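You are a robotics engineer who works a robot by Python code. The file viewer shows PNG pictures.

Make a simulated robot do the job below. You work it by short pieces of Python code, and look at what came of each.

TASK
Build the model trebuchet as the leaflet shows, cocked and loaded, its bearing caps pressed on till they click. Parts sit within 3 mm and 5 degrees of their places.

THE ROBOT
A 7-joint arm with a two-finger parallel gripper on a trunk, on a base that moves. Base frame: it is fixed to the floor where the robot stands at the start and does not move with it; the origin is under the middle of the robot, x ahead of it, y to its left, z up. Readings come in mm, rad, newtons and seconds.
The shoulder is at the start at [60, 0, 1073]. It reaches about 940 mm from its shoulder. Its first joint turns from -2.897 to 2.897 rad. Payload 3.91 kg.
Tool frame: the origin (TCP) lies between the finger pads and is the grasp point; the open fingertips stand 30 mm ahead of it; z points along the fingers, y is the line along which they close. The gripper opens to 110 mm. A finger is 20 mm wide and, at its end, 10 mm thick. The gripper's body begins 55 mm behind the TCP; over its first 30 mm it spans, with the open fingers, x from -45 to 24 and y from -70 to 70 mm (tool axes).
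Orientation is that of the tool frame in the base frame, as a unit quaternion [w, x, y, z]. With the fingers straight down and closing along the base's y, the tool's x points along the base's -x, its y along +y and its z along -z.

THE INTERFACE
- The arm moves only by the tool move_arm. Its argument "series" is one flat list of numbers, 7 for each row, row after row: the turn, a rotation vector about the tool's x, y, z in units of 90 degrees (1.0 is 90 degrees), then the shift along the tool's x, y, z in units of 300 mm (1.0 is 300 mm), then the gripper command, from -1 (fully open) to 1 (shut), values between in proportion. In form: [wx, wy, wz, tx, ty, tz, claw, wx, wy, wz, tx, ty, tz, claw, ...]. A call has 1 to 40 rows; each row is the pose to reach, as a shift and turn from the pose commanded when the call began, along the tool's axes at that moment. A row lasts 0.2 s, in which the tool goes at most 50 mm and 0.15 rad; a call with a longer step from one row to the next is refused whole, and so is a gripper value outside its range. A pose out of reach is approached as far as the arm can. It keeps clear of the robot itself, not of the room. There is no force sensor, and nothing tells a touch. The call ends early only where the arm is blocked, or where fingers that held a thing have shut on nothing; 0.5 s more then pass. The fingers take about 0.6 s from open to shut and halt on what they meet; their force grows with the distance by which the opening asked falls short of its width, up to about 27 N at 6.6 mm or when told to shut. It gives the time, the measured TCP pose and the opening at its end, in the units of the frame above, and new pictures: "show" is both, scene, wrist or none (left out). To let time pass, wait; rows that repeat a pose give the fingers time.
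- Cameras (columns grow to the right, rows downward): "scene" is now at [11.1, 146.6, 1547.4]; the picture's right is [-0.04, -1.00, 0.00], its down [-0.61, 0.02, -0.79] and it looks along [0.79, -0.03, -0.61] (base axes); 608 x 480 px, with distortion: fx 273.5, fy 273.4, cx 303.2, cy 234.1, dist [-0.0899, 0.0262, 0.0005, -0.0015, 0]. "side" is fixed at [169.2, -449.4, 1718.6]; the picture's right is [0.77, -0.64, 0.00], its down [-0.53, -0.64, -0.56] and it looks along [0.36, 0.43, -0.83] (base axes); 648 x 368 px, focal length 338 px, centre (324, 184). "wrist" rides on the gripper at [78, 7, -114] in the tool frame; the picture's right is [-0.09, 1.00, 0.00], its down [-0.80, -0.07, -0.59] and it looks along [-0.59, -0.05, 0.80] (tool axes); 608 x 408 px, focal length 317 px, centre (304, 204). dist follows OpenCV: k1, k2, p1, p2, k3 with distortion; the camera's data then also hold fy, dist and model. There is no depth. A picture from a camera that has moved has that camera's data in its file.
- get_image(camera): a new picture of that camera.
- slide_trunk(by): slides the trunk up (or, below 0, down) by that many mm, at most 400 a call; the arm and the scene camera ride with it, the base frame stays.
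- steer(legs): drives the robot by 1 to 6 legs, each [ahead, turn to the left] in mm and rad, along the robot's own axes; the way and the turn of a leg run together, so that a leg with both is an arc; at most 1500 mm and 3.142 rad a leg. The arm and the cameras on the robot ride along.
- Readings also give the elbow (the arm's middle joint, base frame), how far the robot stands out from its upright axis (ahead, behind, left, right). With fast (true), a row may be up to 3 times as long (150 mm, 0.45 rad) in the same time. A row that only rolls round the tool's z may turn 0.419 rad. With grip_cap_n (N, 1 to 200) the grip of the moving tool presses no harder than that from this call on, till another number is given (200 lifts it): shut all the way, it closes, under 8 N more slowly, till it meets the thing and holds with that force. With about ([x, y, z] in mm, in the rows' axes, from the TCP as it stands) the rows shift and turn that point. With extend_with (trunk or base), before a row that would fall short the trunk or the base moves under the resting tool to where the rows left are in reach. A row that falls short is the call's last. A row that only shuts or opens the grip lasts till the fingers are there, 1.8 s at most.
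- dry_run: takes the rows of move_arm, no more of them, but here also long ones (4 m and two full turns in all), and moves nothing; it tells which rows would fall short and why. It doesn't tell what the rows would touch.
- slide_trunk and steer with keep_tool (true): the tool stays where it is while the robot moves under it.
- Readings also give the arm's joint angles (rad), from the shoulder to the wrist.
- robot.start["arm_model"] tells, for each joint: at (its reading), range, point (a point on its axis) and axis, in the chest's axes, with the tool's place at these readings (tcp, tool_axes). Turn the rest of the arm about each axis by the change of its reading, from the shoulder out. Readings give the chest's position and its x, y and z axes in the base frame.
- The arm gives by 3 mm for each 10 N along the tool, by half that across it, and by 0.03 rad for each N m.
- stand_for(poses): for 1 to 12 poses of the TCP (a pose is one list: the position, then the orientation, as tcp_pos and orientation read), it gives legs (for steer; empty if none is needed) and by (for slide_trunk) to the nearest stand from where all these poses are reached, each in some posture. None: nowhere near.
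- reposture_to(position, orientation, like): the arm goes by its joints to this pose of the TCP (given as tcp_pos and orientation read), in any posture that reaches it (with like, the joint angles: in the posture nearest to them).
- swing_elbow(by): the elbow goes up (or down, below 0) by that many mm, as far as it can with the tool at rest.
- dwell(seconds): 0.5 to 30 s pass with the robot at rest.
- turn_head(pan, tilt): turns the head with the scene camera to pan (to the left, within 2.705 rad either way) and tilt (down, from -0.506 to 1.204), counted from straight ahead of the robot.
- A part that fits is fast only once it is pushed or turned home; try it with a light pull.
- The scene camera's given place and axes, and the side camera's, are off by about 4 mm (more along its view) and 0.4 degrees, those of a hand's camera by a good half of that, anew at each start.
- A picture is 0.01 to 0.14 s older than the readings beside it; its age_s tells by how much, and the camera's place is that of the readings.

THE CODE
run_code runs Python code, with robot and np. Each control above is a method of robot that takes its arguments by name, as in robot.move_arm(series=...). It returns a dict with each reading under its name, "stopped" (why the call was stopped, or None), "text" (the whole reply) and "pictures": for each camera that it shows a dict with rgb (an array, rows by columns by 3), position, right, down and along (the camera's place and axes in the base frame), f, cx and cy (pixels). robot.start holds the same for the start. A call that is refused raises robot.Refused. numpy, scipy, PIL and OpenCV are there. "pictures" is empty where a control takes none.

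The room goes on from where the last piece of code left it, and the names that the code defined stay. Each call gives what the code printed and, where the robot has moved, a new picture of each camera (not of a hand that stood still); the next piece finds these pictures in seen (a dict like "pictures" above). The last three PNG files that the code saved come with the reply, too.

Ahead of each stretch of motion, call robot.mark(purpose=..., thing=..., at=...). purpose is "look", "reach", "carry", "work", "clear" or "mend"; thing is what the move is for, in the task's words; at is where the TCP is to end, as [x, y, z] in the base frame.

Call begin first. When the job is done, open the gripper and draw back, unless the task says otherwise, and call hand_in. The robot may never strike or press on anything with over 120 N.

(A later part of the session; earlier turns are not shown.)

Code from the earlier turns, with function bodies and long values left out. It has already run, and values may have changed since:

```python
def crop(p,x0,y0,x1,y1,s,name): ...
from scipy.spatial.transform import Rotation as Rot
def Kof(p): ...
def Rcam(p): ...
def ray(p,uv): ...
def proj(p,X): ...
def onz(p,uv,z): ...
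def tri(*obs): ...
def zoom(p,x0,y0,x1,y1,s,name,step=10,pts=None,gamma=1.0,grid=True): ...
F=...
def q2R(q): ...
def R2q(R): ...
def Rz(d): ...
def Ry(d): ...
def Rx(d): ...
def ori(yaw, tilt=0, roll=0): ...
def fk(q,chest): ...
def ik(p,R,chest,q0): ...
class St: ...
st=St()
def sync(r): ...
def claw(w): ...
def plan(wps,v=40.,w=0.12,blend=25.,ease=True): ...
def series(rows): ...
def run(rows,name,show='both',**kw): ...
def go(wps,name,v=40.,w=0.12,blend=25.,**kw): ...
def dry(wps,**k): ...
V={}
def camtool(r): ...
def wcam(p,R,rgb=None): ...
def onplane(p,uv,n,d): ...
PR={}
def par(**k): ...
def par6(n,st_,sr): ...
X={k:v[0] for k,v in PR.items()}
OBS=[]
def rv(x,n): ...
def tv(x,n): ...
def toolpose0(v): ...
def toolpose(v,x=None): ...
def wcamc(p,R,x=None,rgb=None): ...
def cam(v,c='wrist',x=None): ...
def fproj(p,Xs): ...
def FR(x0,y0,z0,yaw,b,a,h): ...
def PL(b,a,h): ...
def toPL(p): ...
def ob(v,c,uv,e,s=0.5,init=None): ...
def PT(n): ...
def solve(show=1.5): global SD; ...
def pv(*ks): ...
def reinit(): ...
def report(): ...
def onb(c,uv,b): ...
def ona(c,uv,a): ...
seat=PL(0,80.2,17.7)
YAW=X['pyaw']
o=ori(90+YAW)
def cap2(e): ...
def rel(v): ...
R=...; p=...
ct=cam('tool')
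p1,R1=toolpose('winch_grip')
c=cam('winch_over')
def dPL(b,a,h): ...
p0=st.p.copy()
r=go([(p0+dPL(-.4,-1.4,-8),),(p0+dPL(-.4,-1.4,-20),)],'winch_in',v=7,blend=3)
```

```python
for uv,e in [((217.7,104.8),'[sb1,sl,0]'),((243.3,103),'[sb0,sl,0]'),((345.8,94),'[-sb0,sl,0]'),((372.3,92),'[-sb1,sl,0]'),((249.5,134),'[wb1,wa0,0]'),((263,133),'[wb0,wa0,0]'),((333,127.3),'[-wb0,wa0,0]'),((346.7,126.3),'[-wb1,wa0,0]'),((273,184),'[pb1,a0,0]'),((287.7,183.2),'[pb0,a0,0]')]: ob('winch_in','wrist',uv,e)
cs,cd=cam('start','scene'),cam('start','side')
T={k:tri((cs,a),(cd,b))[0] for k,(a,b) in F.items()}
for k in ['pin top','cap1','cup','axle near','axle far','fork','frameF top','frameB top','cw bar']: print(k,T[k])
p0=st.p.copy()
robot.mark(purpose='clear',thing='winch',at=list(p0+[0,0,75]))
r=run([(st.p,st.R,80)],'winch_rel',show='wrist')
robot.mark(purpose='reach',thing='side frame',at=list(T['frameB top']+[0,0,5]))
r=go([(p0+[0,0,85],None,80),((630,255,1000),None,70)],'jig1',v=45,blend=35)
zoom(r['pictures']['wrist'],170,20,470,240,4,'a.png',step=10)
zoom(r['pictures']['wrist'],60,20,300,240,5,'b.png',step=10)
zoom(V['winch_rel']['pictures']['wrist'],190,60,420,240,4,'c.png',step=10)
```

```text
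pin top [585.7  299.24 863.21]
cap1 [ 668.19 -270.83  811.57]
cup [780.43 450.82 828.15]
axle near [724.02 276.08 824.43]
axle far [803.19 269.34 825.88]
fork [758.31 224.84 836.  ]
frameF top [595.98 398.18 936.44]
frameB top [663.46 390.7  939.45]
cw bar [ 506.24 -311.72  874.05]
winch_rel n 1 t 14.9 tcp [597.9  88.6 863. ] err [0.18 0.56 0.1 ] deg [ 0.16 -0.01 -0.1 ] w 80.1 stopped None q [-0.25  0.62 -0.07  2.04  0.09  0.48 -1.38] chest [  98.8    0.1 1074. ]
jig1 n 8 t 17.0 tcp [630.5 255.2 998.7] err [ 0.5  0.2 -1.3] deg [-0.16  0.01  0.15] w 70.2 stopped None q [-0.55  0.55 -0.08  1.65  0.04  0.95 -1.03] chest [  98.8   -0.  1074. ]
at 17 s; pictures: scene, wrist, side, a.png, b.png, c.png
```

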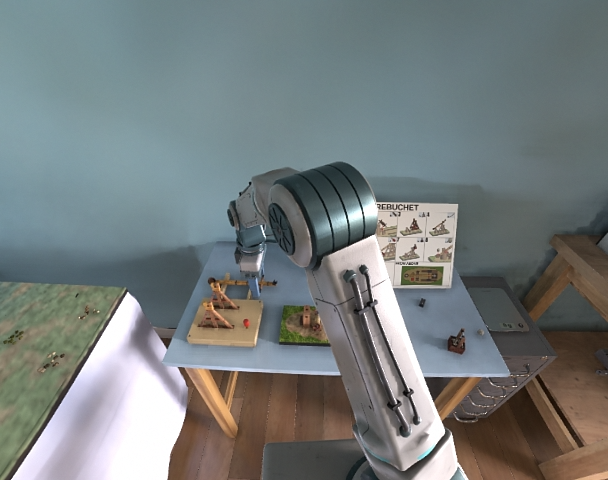

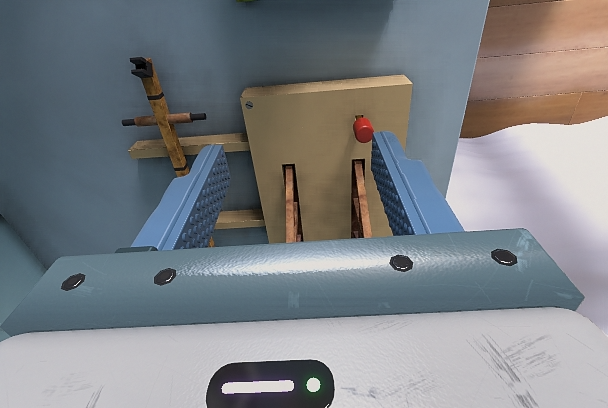

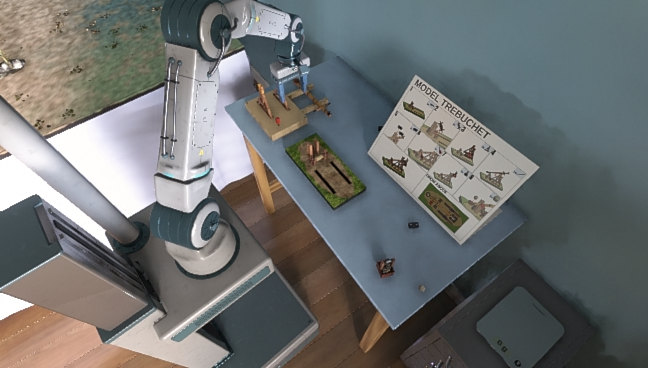

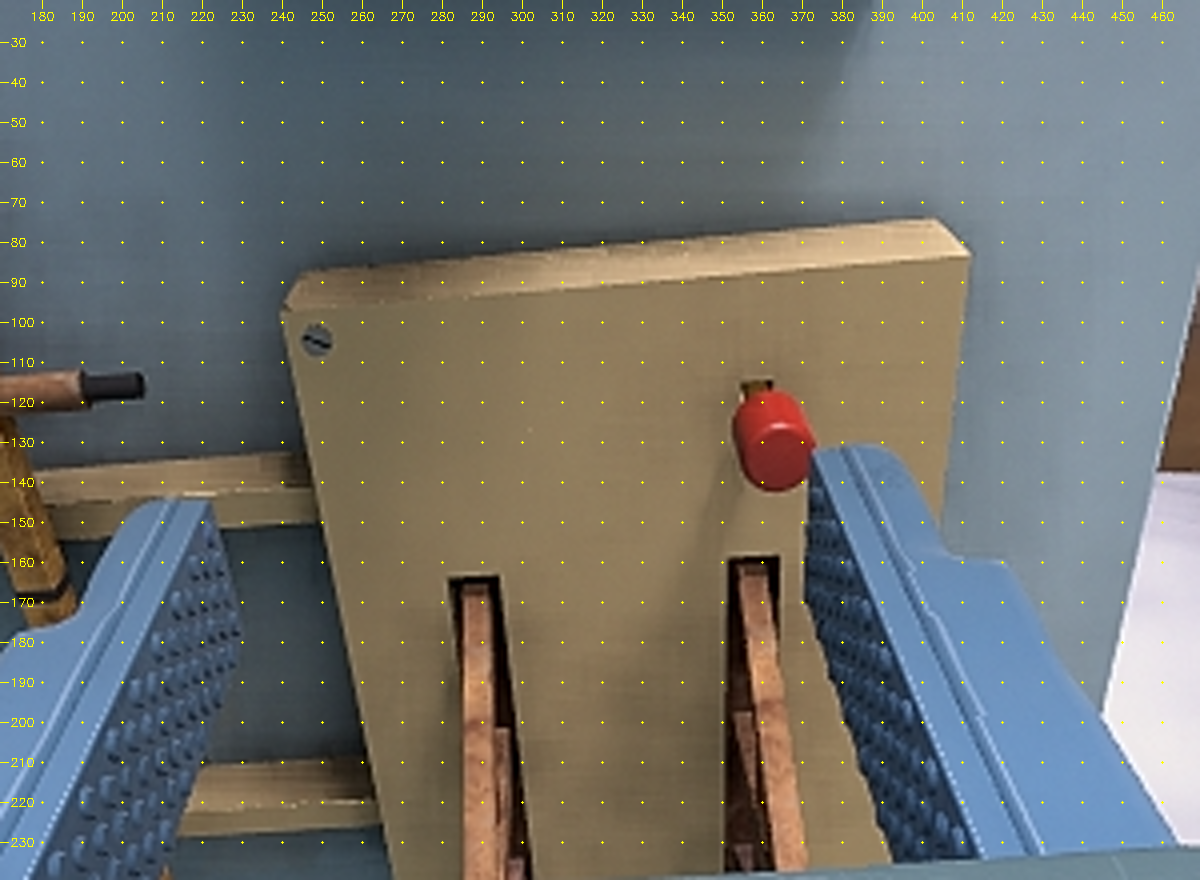

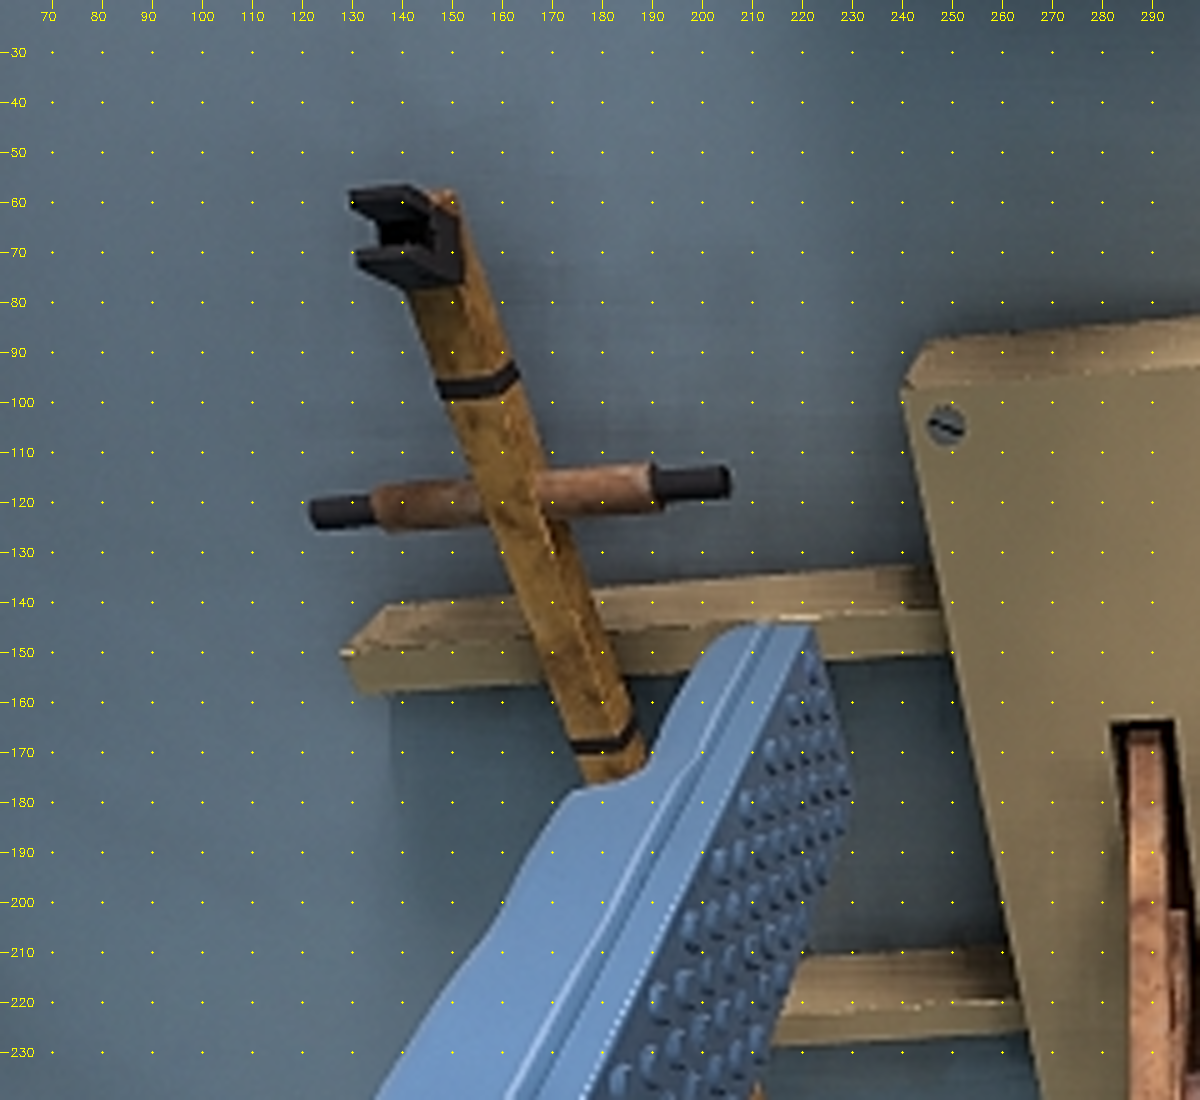

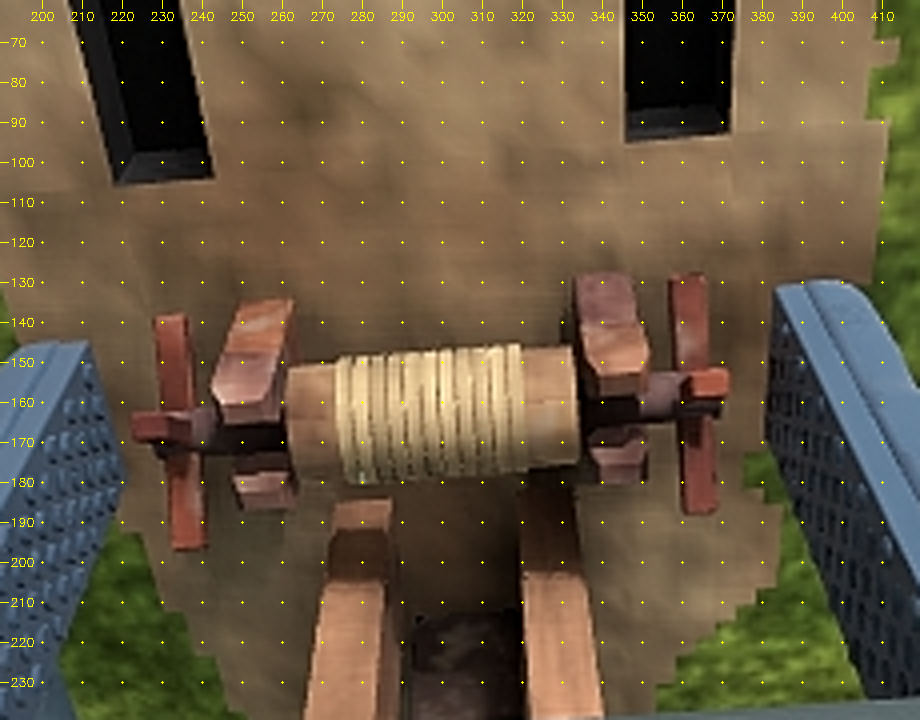

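```python
robot.mark(purpose='reach',thing='side frame',at=[663,391,945])
r=go([((663.5,391,990),None,40)],'fB_pre',v=45)
zoom(r['pictures']['wrist'],240,0,480,240,5,'a.png',step=10)
zoom(r['pictures']['wrist'],80,0,320,240,5,'b.png',step=10)
```

```text
fB_pre n 5 t 18.6 tcp [662.1 393.  991.1] err [-1.4  2.   1.1] deg [-0.16  0.17  0.15] w 41.4 stopped None q [-0.68  0.82 -0.04  1.17  0.03  1.16 -0.85] chest [  98.7    0.2 1074. ]
at 19 s; pictures: scene, wrist, side, a.png, b.png
```

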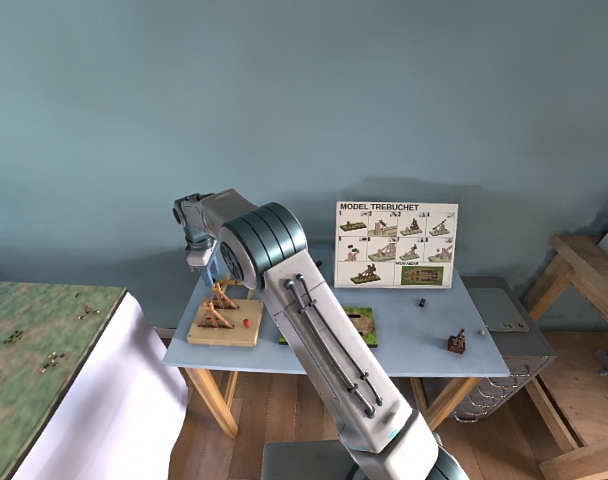

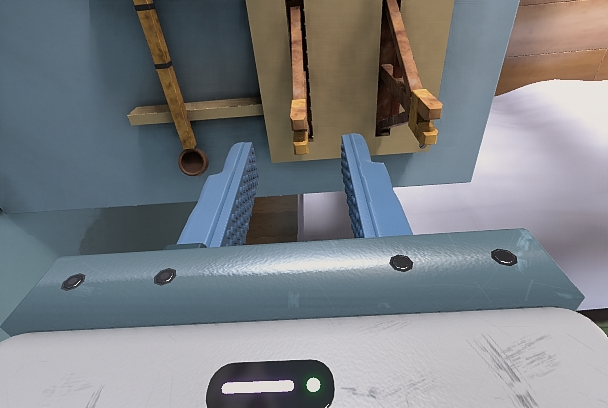

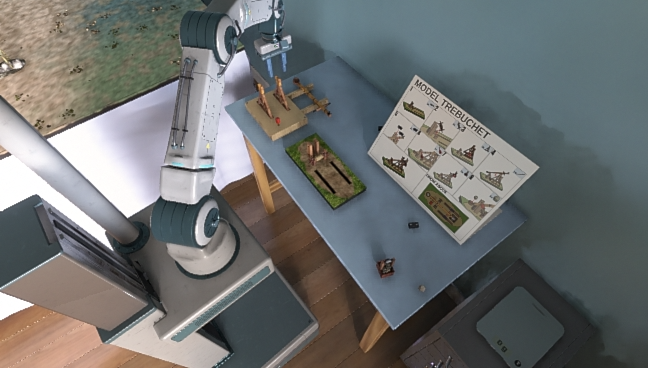

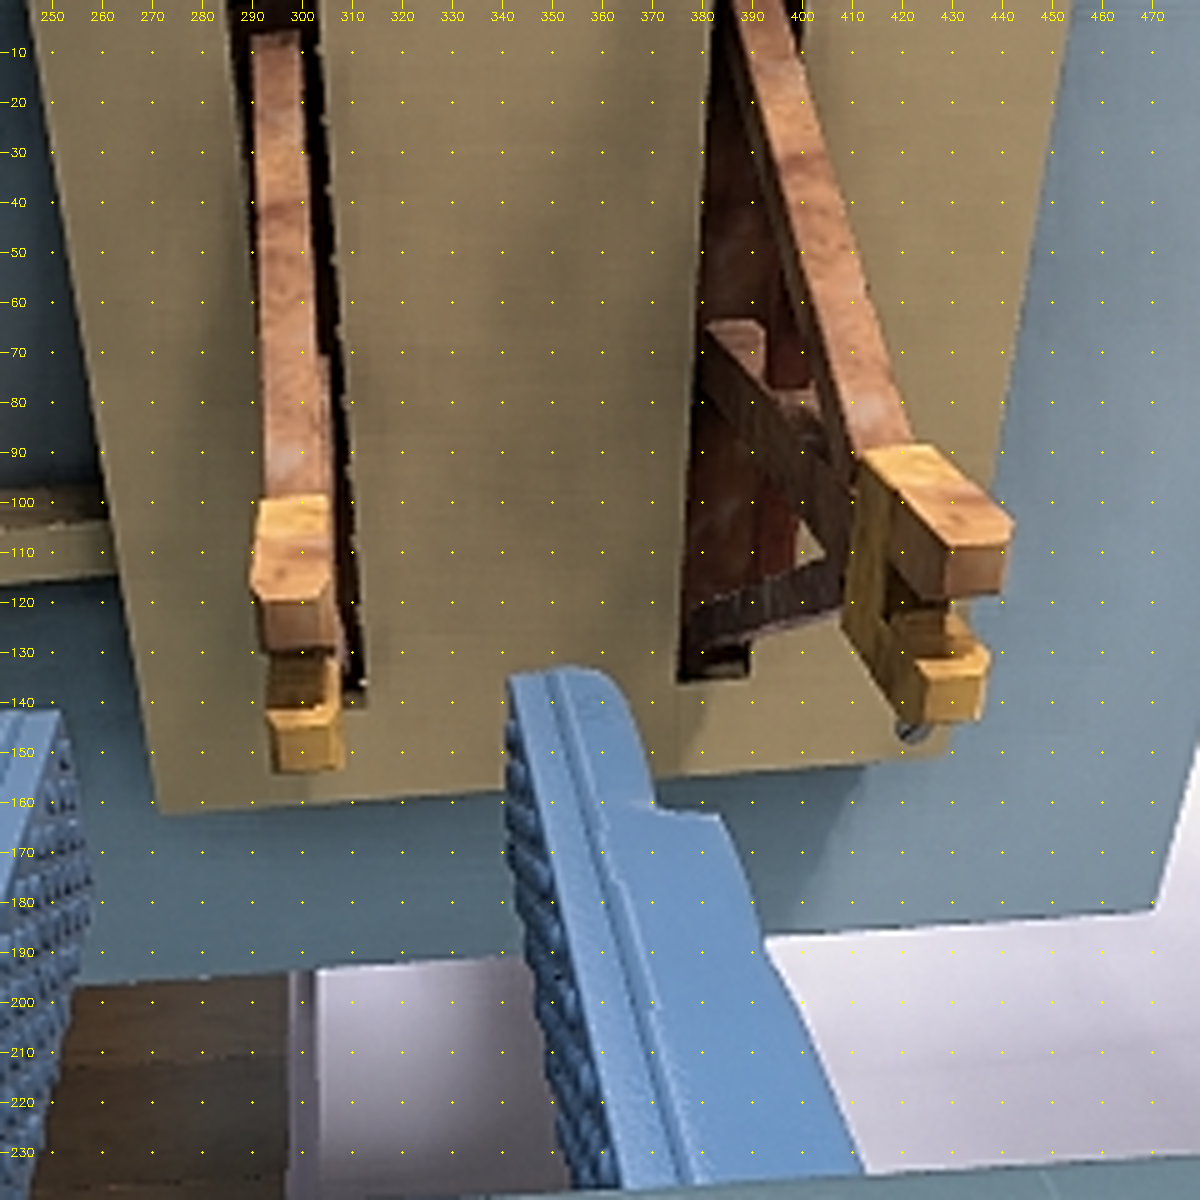

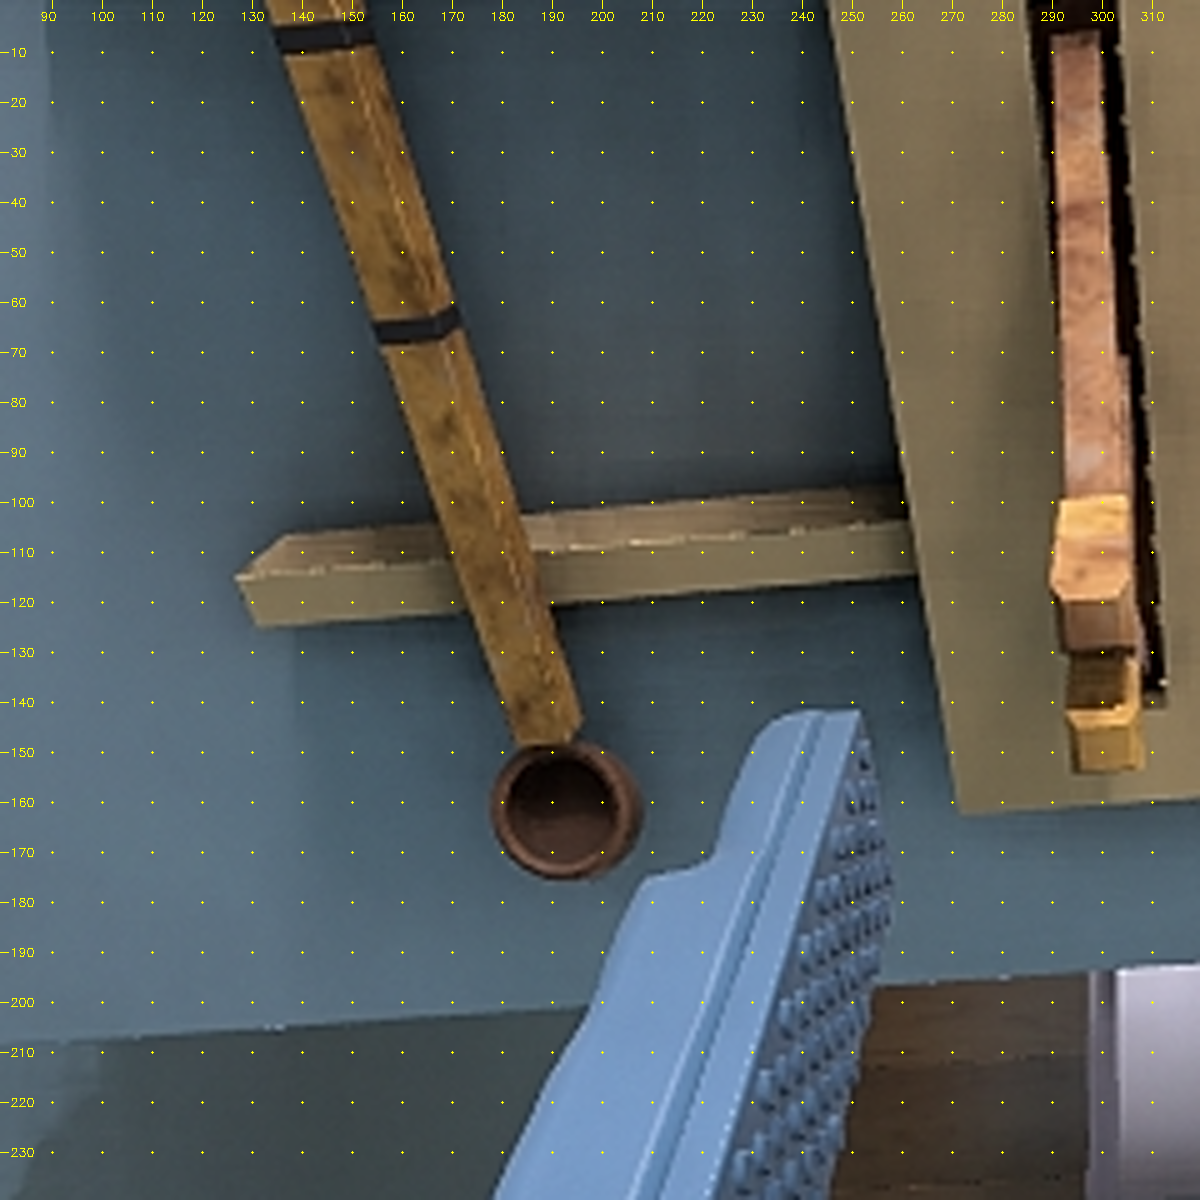

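```python
par(jx=630,jy=394,jz=825,jyaw=-4.6,js0=28,js1=40,jsl=55,jF=-80,jB=68,jR=-128,jL=80,ftop=112,hl=12,ht=4.3,ht2=3.2,hi_=4.5,hl2=11,hlow=88,fBb=(0,1.5),fBa=(0,.7),fFb=(0,1.5),fFa=(0,.7))
def J(e): return f'FR(jx,jy,jz,jyaw,{e})'
def JP(b,a,h): return np.array(FR(X['jx'],X['jy'],X['jz'],X['jyaw'],b,a,h))
def toJ(p): return Rz(-X['jyaw'])@(np.array(p)-JP(0,0,0))
def HB(b,a,h): return J(f'(js0+js1)/2+fBb+({b}),fBa+({a}),{h}')
def HF(b,a,h): return J(f'-(js0+js1)/2+fFb+({b}),fFa+({a}),{h}')
OBS[:]=[o for o in OBS if not o[3].startswith(('(jFR','(jFL','(jBR'))]
for k in list(PR):
    if k.startswith(('jFR_','jFL_','jBR_')): del PR[k]
for uv,e in [((412.3,83.5),J('jF,jR,0')),((239.8,97.3),J('jB,jR,0')),((403.5,74),J('jF,jR,pz-th-jz')),((245,87.3),J('jB,jR,pz-th-jz')),((248.8,104.7),'scrB'),((281.5,163.8),J('js1,-jsl,0')),((294.3,163),J('js0,-jsl,0')),((351.3,158.5),J('-js0,-jsl,0')),((364.5,157.8),J('-js1,-jsl,0')),((173.5,167.7),'bd2a'),((174.7,170.7),'bd2b'),((289,200),'knotB'),((361,195.7),'knotF')]: ob('jig1','wrist',uv,e)
for uv,e in [((271.7,162.3),J('jB,jL,0')),((428.7,151),J('jF,jL,0')),((374.8,136.3),J('-js0,jsl,0')),((389.3,135.3),J('-js1,jsl,0')),((312.8,141),J('js0,jsl,0')),((134.3,5.5),'bd2a'),((136.3,10.8),'bd2b'),((296,41.5),'knotB'),((400,31.5),'knotF'),
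 ((411.7,89.5),HF('ht','-hl','hlow')),((425.7,88.5),HF('-ht','-hl','hlow')),((407.5,123.5),HF('ht','hl','hlow')),((428.7,108.5),HF('ht2','-hl2','ftop')),((440.5,107.7),HF('-ht2','-hl2','ftop')),((425.5,135.5),HF('ht2','hi_','ftop')),((436,134.7),HF('-ht2','hi_','ftop')),((424.5,144.7),HF('ht2','hl2','ftop')),((435.3,143.7),HF('-ht2','hl2','ftop')),
 ((291.3,99.2),HB('ht','-hl','hlow')),((305,98.3),HB('-ht','-hl','hlow')),((292.3,119.3),HB('ht2','-hl2','ftop')),((303.7,118.5),HB('-ht2','-hl2','ftop')),((295,145.3),HB('ht2','hi_','ftop')),((305.8,144.3),HB('-ht2','hi_','ftop')),((295.5,154.3),HB('ht2','hl2','ftop')),((306.3,153.5),HB('-ht2','hl2','ftop'))]: ob('fB_pre','wrist',uv,e)
for uv,e in [((245.3,0),J('jB,?,0')),((454,0),J('jF,?,0')),((284.5,0),J('js1,?,0')),((382,0),J('-js0,?,0'))]: ob('fB_pre','wrist',uv,e,init=-50)
for k,e in [('jig FR top',J('jF,jR,0')),('jig FL top',J('jF,jL,0')),('jig BR top',J('jB,jR,0'))]:
    ob('start','scene',F[k][0],e,0.7);ob('start','side',F[k][1],e,0.7)
for a,b,e in [((211.3,275.3),(258.7,84.2),HF(0,'(hi_+hl2)/2','ftop')),((216.8,275.6),(261.5,86.3),HF(0,'-(hi_+hl2)/2','ftop')),((218,259.8),(275.7,76.3),HB(0,'(hi_+hl2)/2','ftop')),((223.3,260),(279,78.7),HB(0,'-(hi_+hl2)/2','ftop')),((261.3,279),(304.3,116.7),'scrB')]:
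    ob('start','scene',a,e,0.7);ob('start','side',b,e,0.7)
X.update({k:v[0] for k,v in PR.items() if k not in X})
reinit();solve();report();pv('jx jy jz jyaw js0 js1 jsl jF jB jR jL ftop hl ht ht2 hi_ hl2 hlow fBb fBa fFb fFa')
for v in ['winch_in','jig1','fB_pre']: p,R=rel(v)
hB=np.array(eval(HB(0,0,'ftop'),globals(),X));hF=np.array(eval(HF(0,0,'ftop'),globals(),X));print(hB,hF,'in tool',R.T@(hB-p))
```

```text
res base1 wrist FR(wx,wy,wz,wyaw,0,0,0) [0.8  0.17]
res winch_pre wrist FR(c2x,c2y,c2z,c2yaw,cl,-cw_,0) [ 0.47 -0.92]
res steer wrist FR(px,py,pz,pyaw,-sb1,sl,0) [ 0.68 -0.67]
res start side (tFR_x,tFR_y,tFR_z) [ 0.66 -1.03]
res fB_pre wrist FR(jx,jy,jz,jyaw,-(js0+js1)/2+fFb+(ht2),fFa+(-hl2),ftop) [ 0.87 -0.05]
res fB_pre wrist FR(jx,jy,jz,jyaw,-(js0+js1)/2+fFb+(-ht2),fFa+(-hl2),ftop) [ 0.77 -0.17]
cost 62.51573856288471 nobs 494
px=591.60±0.39; py=9.81±0.59; pz=819.57±1.34; pyaw=-4.60±0.11; sb0=24.87±0.12; sb1=37.31±0.15; sl=55.25±0.30; pw=64.85±0.25; aL=189.14±0.76; aR=-94.86±0.58; th=17.80±0.72; pb0=8.99±0.10; pb1=17.02±0.10; a0=103.48±0.35; a1=121.15±0.41; ph=66.37±0.23; wb0=18.28±0.12; wb1=25.07±0.14; wa0=71.76±0.32; wa1=88.24±0.39; hz=56.94±0.26; hw=3.30±0.11; fx=9.60±0.12; fy=0.61±0.36; fz=29.49±0.79; wf=0.0041±0.0035; wk=-0.0014±0.0016; sf=0.0011±0.0044; df=-0.0026±0.0043
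wrist_t0=2.70±0.31; wrist_t1=0.35±0.55; wrist_t2=5.31±1.47; wrist_r0=0.0022±0.0948; wrist_r1=-0.0732±0.0968; wrist_r2=0.17±0.07
steer [-0.3   0.11 -0.3 ] [-0.    0.09 -0.06]
base1 [0.22 0.1  0.01] [-0.01 -0.02 -0.05]
winch_pre [-0.15  0.19  0.65] [ 0.02  0.02 -0.06]
start [-0.18 -0.01  0.24] [ 0.03 -0.    0.02]
winch_grip [0.11 0.83 0.28] [ 0.01 -0.02  0.07]
winch_over [ 0.03 -0.4  -0.97] [0.   0.04 0.03]
winch_in [ 0.41 -0.35  0.12] [ 0.01 -0.01  0.01]
jig1 [-0.19 -0.02  0.42] [ 0.01 -0.    0.03]
fB_pre [ 0.07 -0.27 -0.44] [ 0.02 -0.01 -0.02]
jx=626.64±0.57; jy=392.59±0.94; jz=830.60±1.65; jyaw=-4.60±0.14; js0=28.25±0.24; js1=41.33±0.29; jsl=56.17±0.47; jF=-79.57±0.41; jB=69.28±0.40; jR=-124.78±0.63; jL=75.17±0.59; ftop=112.84±1.08; hl=10.47±0.20; ht=3.97±0.15; ht2=2.89±0.09; hi_=4.70±0.18; hl2=9.95±0.13; hlow=83.08±1.30; fBb=-0.21±0.34; fBa=-0.0423±0.4442; fFb=-0.0979±0.5005; fFa=-0.0471±0.4400
winch_in true [598.18  88.59 863.33] minus cmd [0.46 0.55 0.43] rot [ 0.25 -0.   -0.04] plate [ 0.25 79.05 43.76]
jig1 true [630.5  255.42 999.99] minus cmd [ 0.5   0.42 -0.01] rot [-0.17  0.03  0.21] plate [ 19.09 247.94 180.42]
fB_pre true [662.16 392.1  990.48] minus cmd [-1.34  1.1   0.48] rot [-0.14  0.2   0.2 ] plate [ 39.67 386.71 170.91]
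[661.11 389.78 943.45] [591.86 395.34 943.45] in tool [ 2.27  0.71 47.04]
at 19 s; pictures: none, as the robot has not moved
```

```python
o=ori(90+X['jyaw'])
g=hB+[0.8,-0.8,2]
robot.mark(purpose='reach',thing='side frame',at=list(g))
rows=plan([(g+[0,0,25],o,30),(g,o,24)],v=22)
rows.append((rows[-1][0],rows[-1][1],0))
r=run(rows,'fB_grip',grip_cap_n=200)
zoom(r['pictures']['wrist'],240,0,480,240,5,'a.png',step=10)
```

```text
fB_grip n 5 t 20.2 tcp [661.3 389.4 945.6] err [-0.61  0.42  0.15] deg [-0.08  0.08  0.39] w 7.7 stopped None q [-0.68  0.86 -0.04  1.23  0.03  1.05 -0.85] chest [  98.8    0.2 1074. ]
at 20 s; pictures: scene, wrist, side, a.png
```

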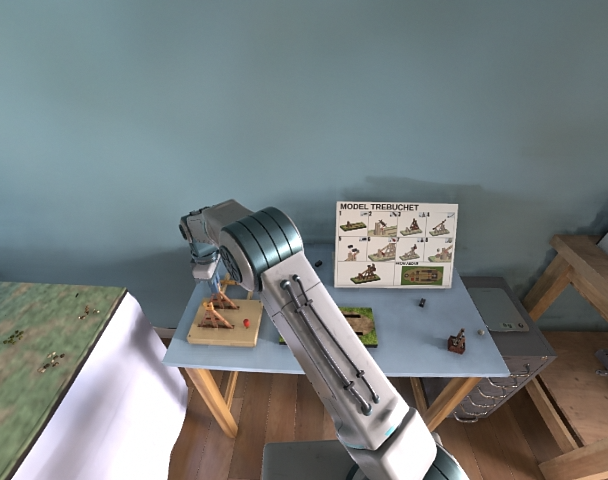

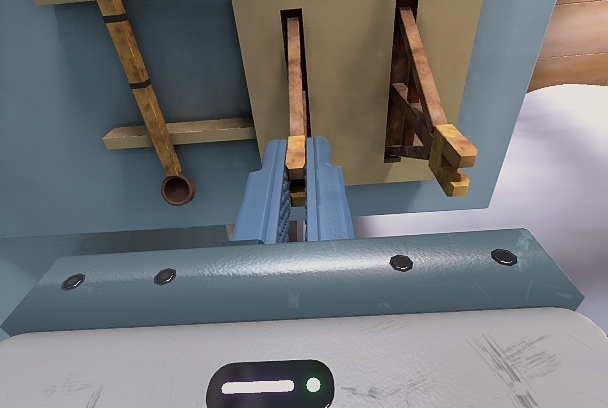

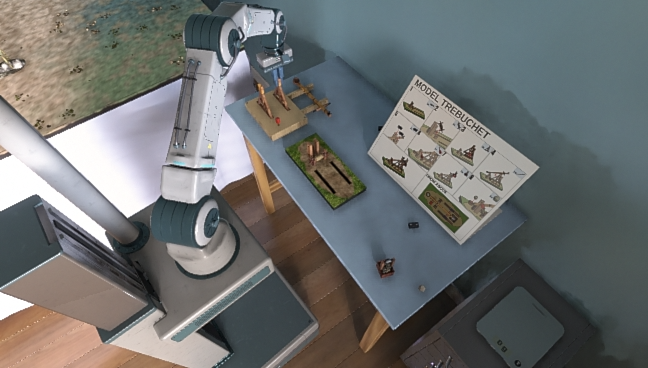

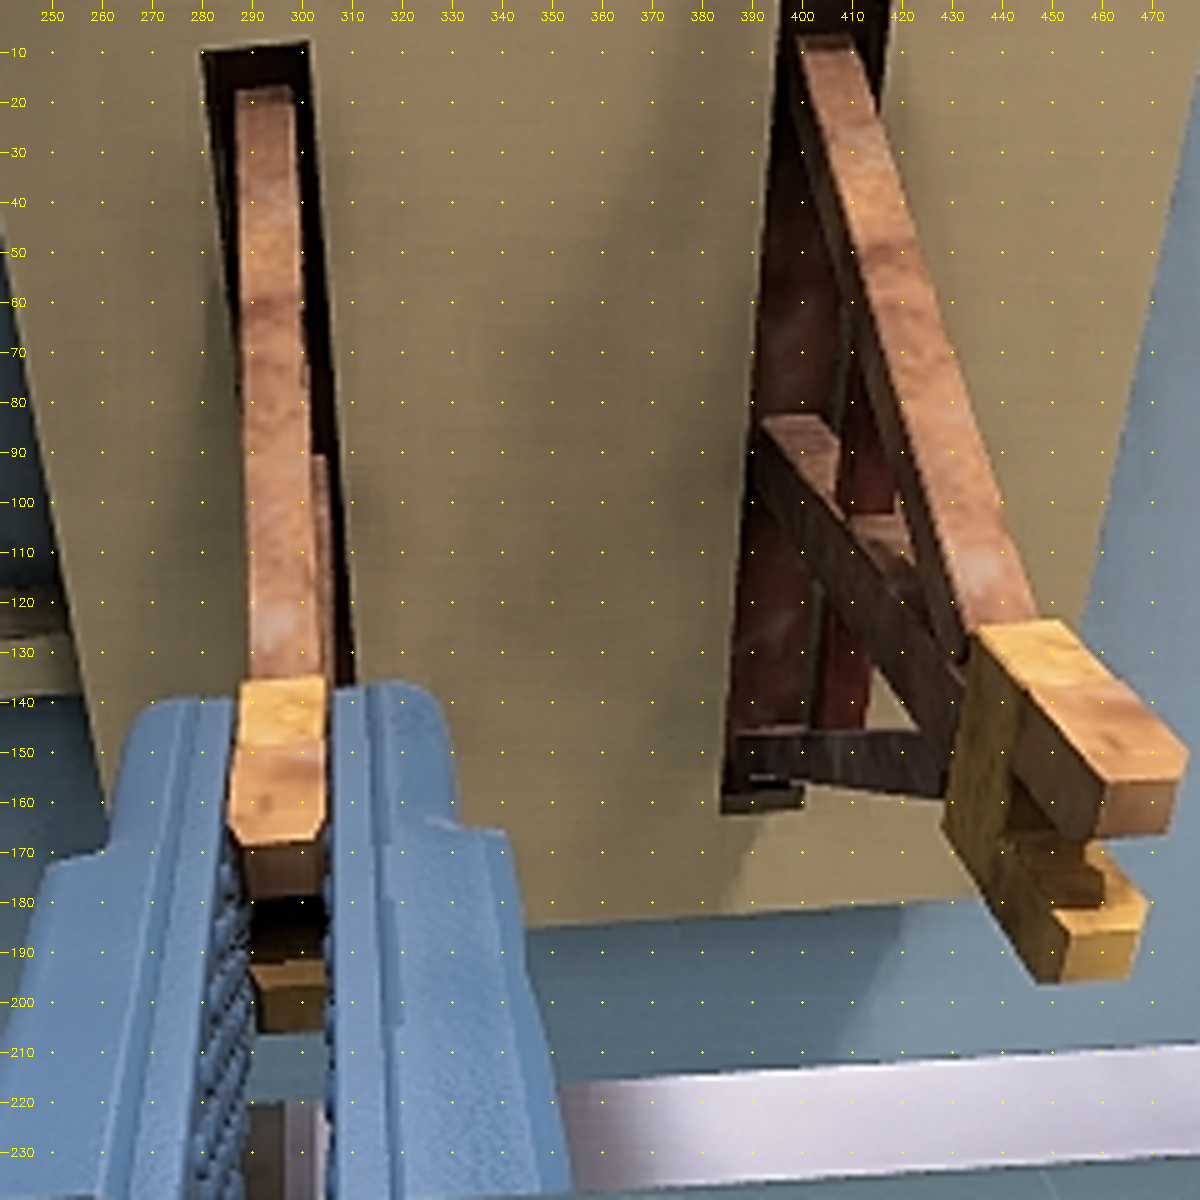

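```python
sbm=(X['sb0']+X['sb1'])/2
p0=st.p.copy()
tgt=PL(sbm,0,0)
robot.mark(purpose='carry',thing='side frame',at=list(tgt+[0,0,128]))
r=go([(p0+[0,0,40],),(p0+[0,-6,100],),(tgt+[3,12,222],),(tgt+[-0.4,-0.5,156],)],'fB_over',v=42,blend=40)
zoom(r['pictures']['wrist'],220,0,460,200,5,'a.png',step=10,gamma=0.8)
sd=robot.get_image(camera='side');r['pictures']['side']=sd['pictures']['side']
zoom(r['pictures']['side'],290,110,380,210,9,'b.png',step=10,gamma=0.8)
```

```text
fB_over n 15 t 23.7 tcp [621.5   5.6 973.1] err [-0.69 -1.22 -2.47] deg [0.08 0.08 0.39] w 7.7 stopped None q [-0.13  0.43 -0.14  1.95  0.09  0.77 -1.56] chest [  98.7   -0.  1074. ]
at 24 s; pictures: scene, wrist, side, a.png, b.png
```

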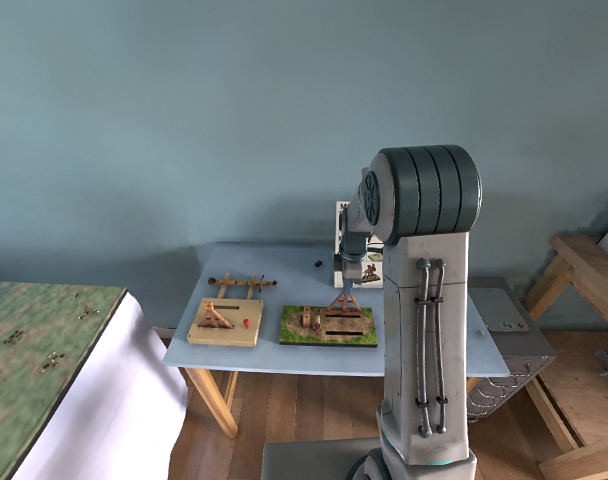

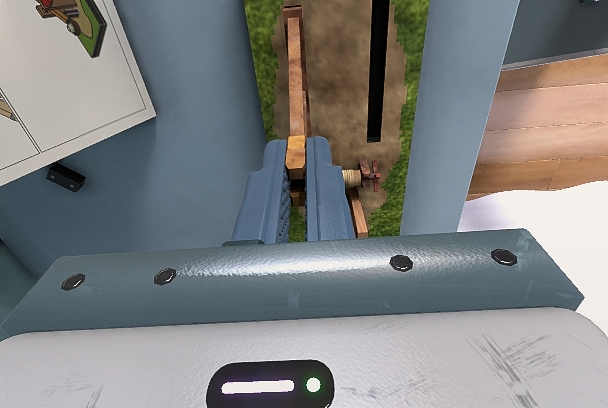

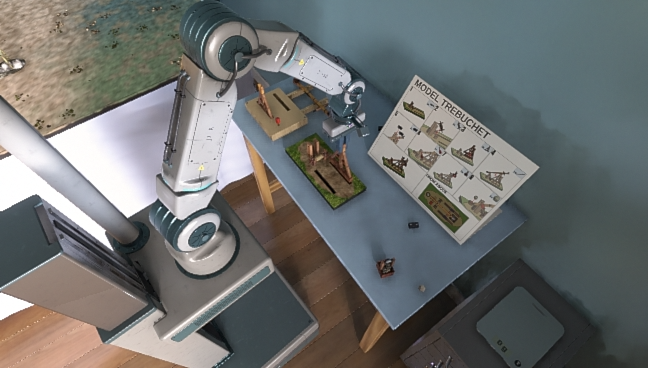

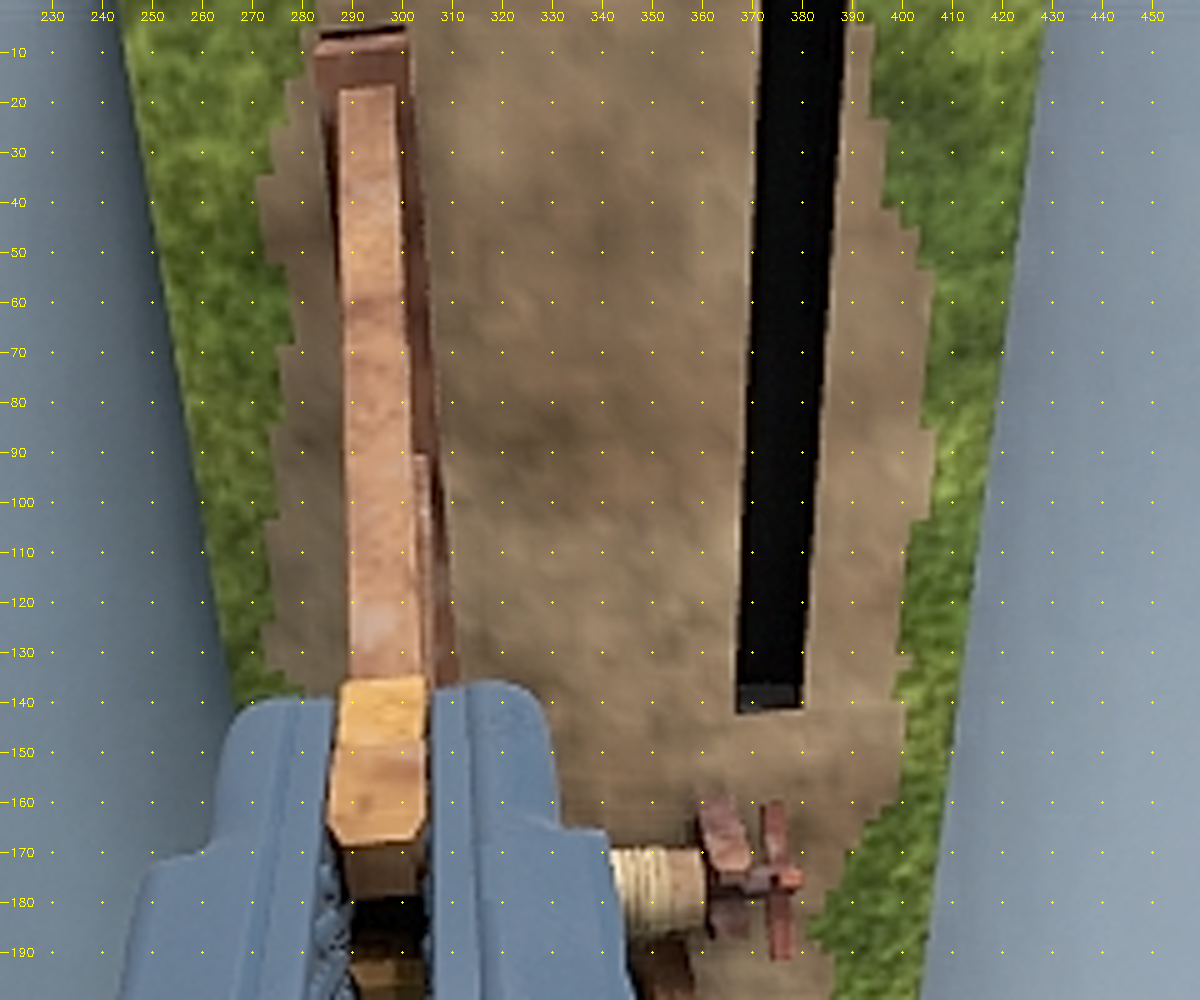

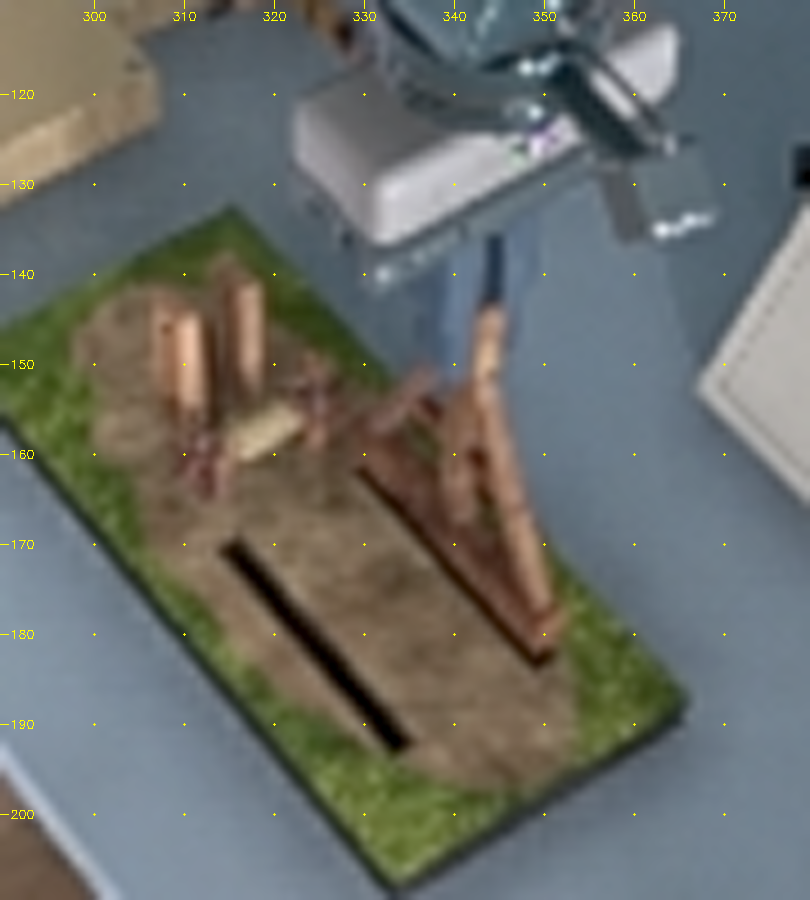

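```python
for uv,e in [((279.3,9.5),J('js1,-jsl,0')),((301.5,7.5),J('js0,-jsl,0')),((383.3,162.7),J('-js0,jsl,0')),((400,161.8),J('-js1,jsl,0')),((418,49.5),'knotF'),
 ((434.3,124.7),HF('ht','-hl','hlow')),((451.3,123.5),HF('-ht','-hl','hlow')),((427.3,164.3),HF('ht','hl','hlow')),((461,156),HF('ht2','-hl2','ftop')),((475.5,155),HF('-ht2','-hl2','ftop')),((453.5,186),HF('ht2','hi_','ftop')),((467,185),HF('-ht2','hi_','ftop')),((452,196.3),HF('ht2','hl2','ftop')),((465.3,195.7),HF('-ht2','hl2','ftop'))]: ob('fB_grip','wrist',uv,e)
for uv,e in [((366.5,142.5),'[-sb0,sl,0]'),((380.2,141.5),'[-sb1,sl,0]'),((283.3,5.7),'[sb1,-sl,0]'),((301.2,4.3),'[sb0,-sl,0]'),((359,159.5),'[-wb0,wa0,0]'),((366,159),'[-wb1,wa0,0]')]: ob('fB_over','wrist',uv,e)
for uv,e in [((371.3,0),'[-sb0,?,0]'),((389,0),'[-sb1,?,0]'),((243.3,0),'[pw,?,0]'),((265,135),'[pw,?,0]'),((429.3,0),'[-pw,?,0]'),((404,195),'[-pw,?,0]')]: ob('fB_over','wrist',uv,e,init=0)
solve(2);pv('px py pz pyaw sl sb0 sb1 ftop jz hl ht hlow')
for v in ['fB_grip','fB_over']: p,R=rel(v)
pg,Rg=toolpose('fB_grip')
foot=[Rg.T@(JP((X['js0']+X['js1'])/2,a,-24)-pg) for a in (-53,0,53)]
print('foot in tool (from jig)',foot,[toPL(p+R@f) for f in foot])
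ct=cam('tool')
for z in (118,121,124):
    a=onplane(ct,(282.3,15),[0,0,1],z);b=onplane(ct,(302,13.3),[0,0,1],z);print(a,b,toPL(p+R@a),toPL(p+R@b), toPL(p+R@onplane(ct,(311.5,135),[0,0,1],z)))
zoom(r['pictures']['wrist'],265,0,325,45,16,'a.png',step=5,gamma=0.8)
zoom(r['pictures']['scene'],315,275,375,340,14,'b.png',step=5,gamma=0.8)
zoom(r['pictures']['wrist'],0,0,170,200,5,'c.png',step=10)
```

```text
res winch_pre wrist FR(c2x,c2y,c2z,c2yaw,cl,-cw_,0) [ 0.46 -0.93]
cost 71.16424753279966 nobs 546
px=591.54±0.36; py=9.69±0.54; pz=819.55±1.33; pyaw=-4.57±0.10; sl=55.34±0.19; sb0=24.84±0.11; sb1=37.28±0.13; ftop=112.44±0.91; jz=830.16±1.55; hl=10.63±0.14; ht=3.97±0.10; hlow=82.78±1.01
fB_grip true [660.63 389.45 945.61] minus cmd [-1.28  0.48  0.16] rot [-0.03  0.07  0.35] plate [ 38.59 384.07 126.07]
fB_over true [621.25   5.84 973.44] minus cmd [-0.94 -0.98 -2.13] rot [-0.02  0.06  0.34] plate [ 29.92  -1.47 153.9 ]
foot in tool (from jig) [array([ 52.15,  -0.67, 139.48]), array([ -0.85,  -0.98, 139.45]), array([-53.85,  -1.3 , 139.42])] [array([ 30.73, -53.68,  14.45]), array([30.75, -0.68, 14.45]), array([30.77, 52.32, 14.45])]
[ 51.84  -6.2  118.  ] [ 51.7    6.04 118.  ] [ 36.28 -53.34  35.92] [ 24.03 -53.26  35.93] [23.52 27.78 35.89]
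[ 51.55  -6.41 121.  ] [ 51.4   6.  121. ] [ 36.48 -53.05  32.92] [ 24.07 -52.97  32.93] [23.55 29.14 32.89]
[ 51.26  -6.61 124.  ] [ 51.11   5.95 124.  ] [ 36.68 -52.75  29.92] [ 24.11 -52.67  29.93] [23.58 30.5  29.89]
at 24 s; pictures: a.png, b.png, c.png
```

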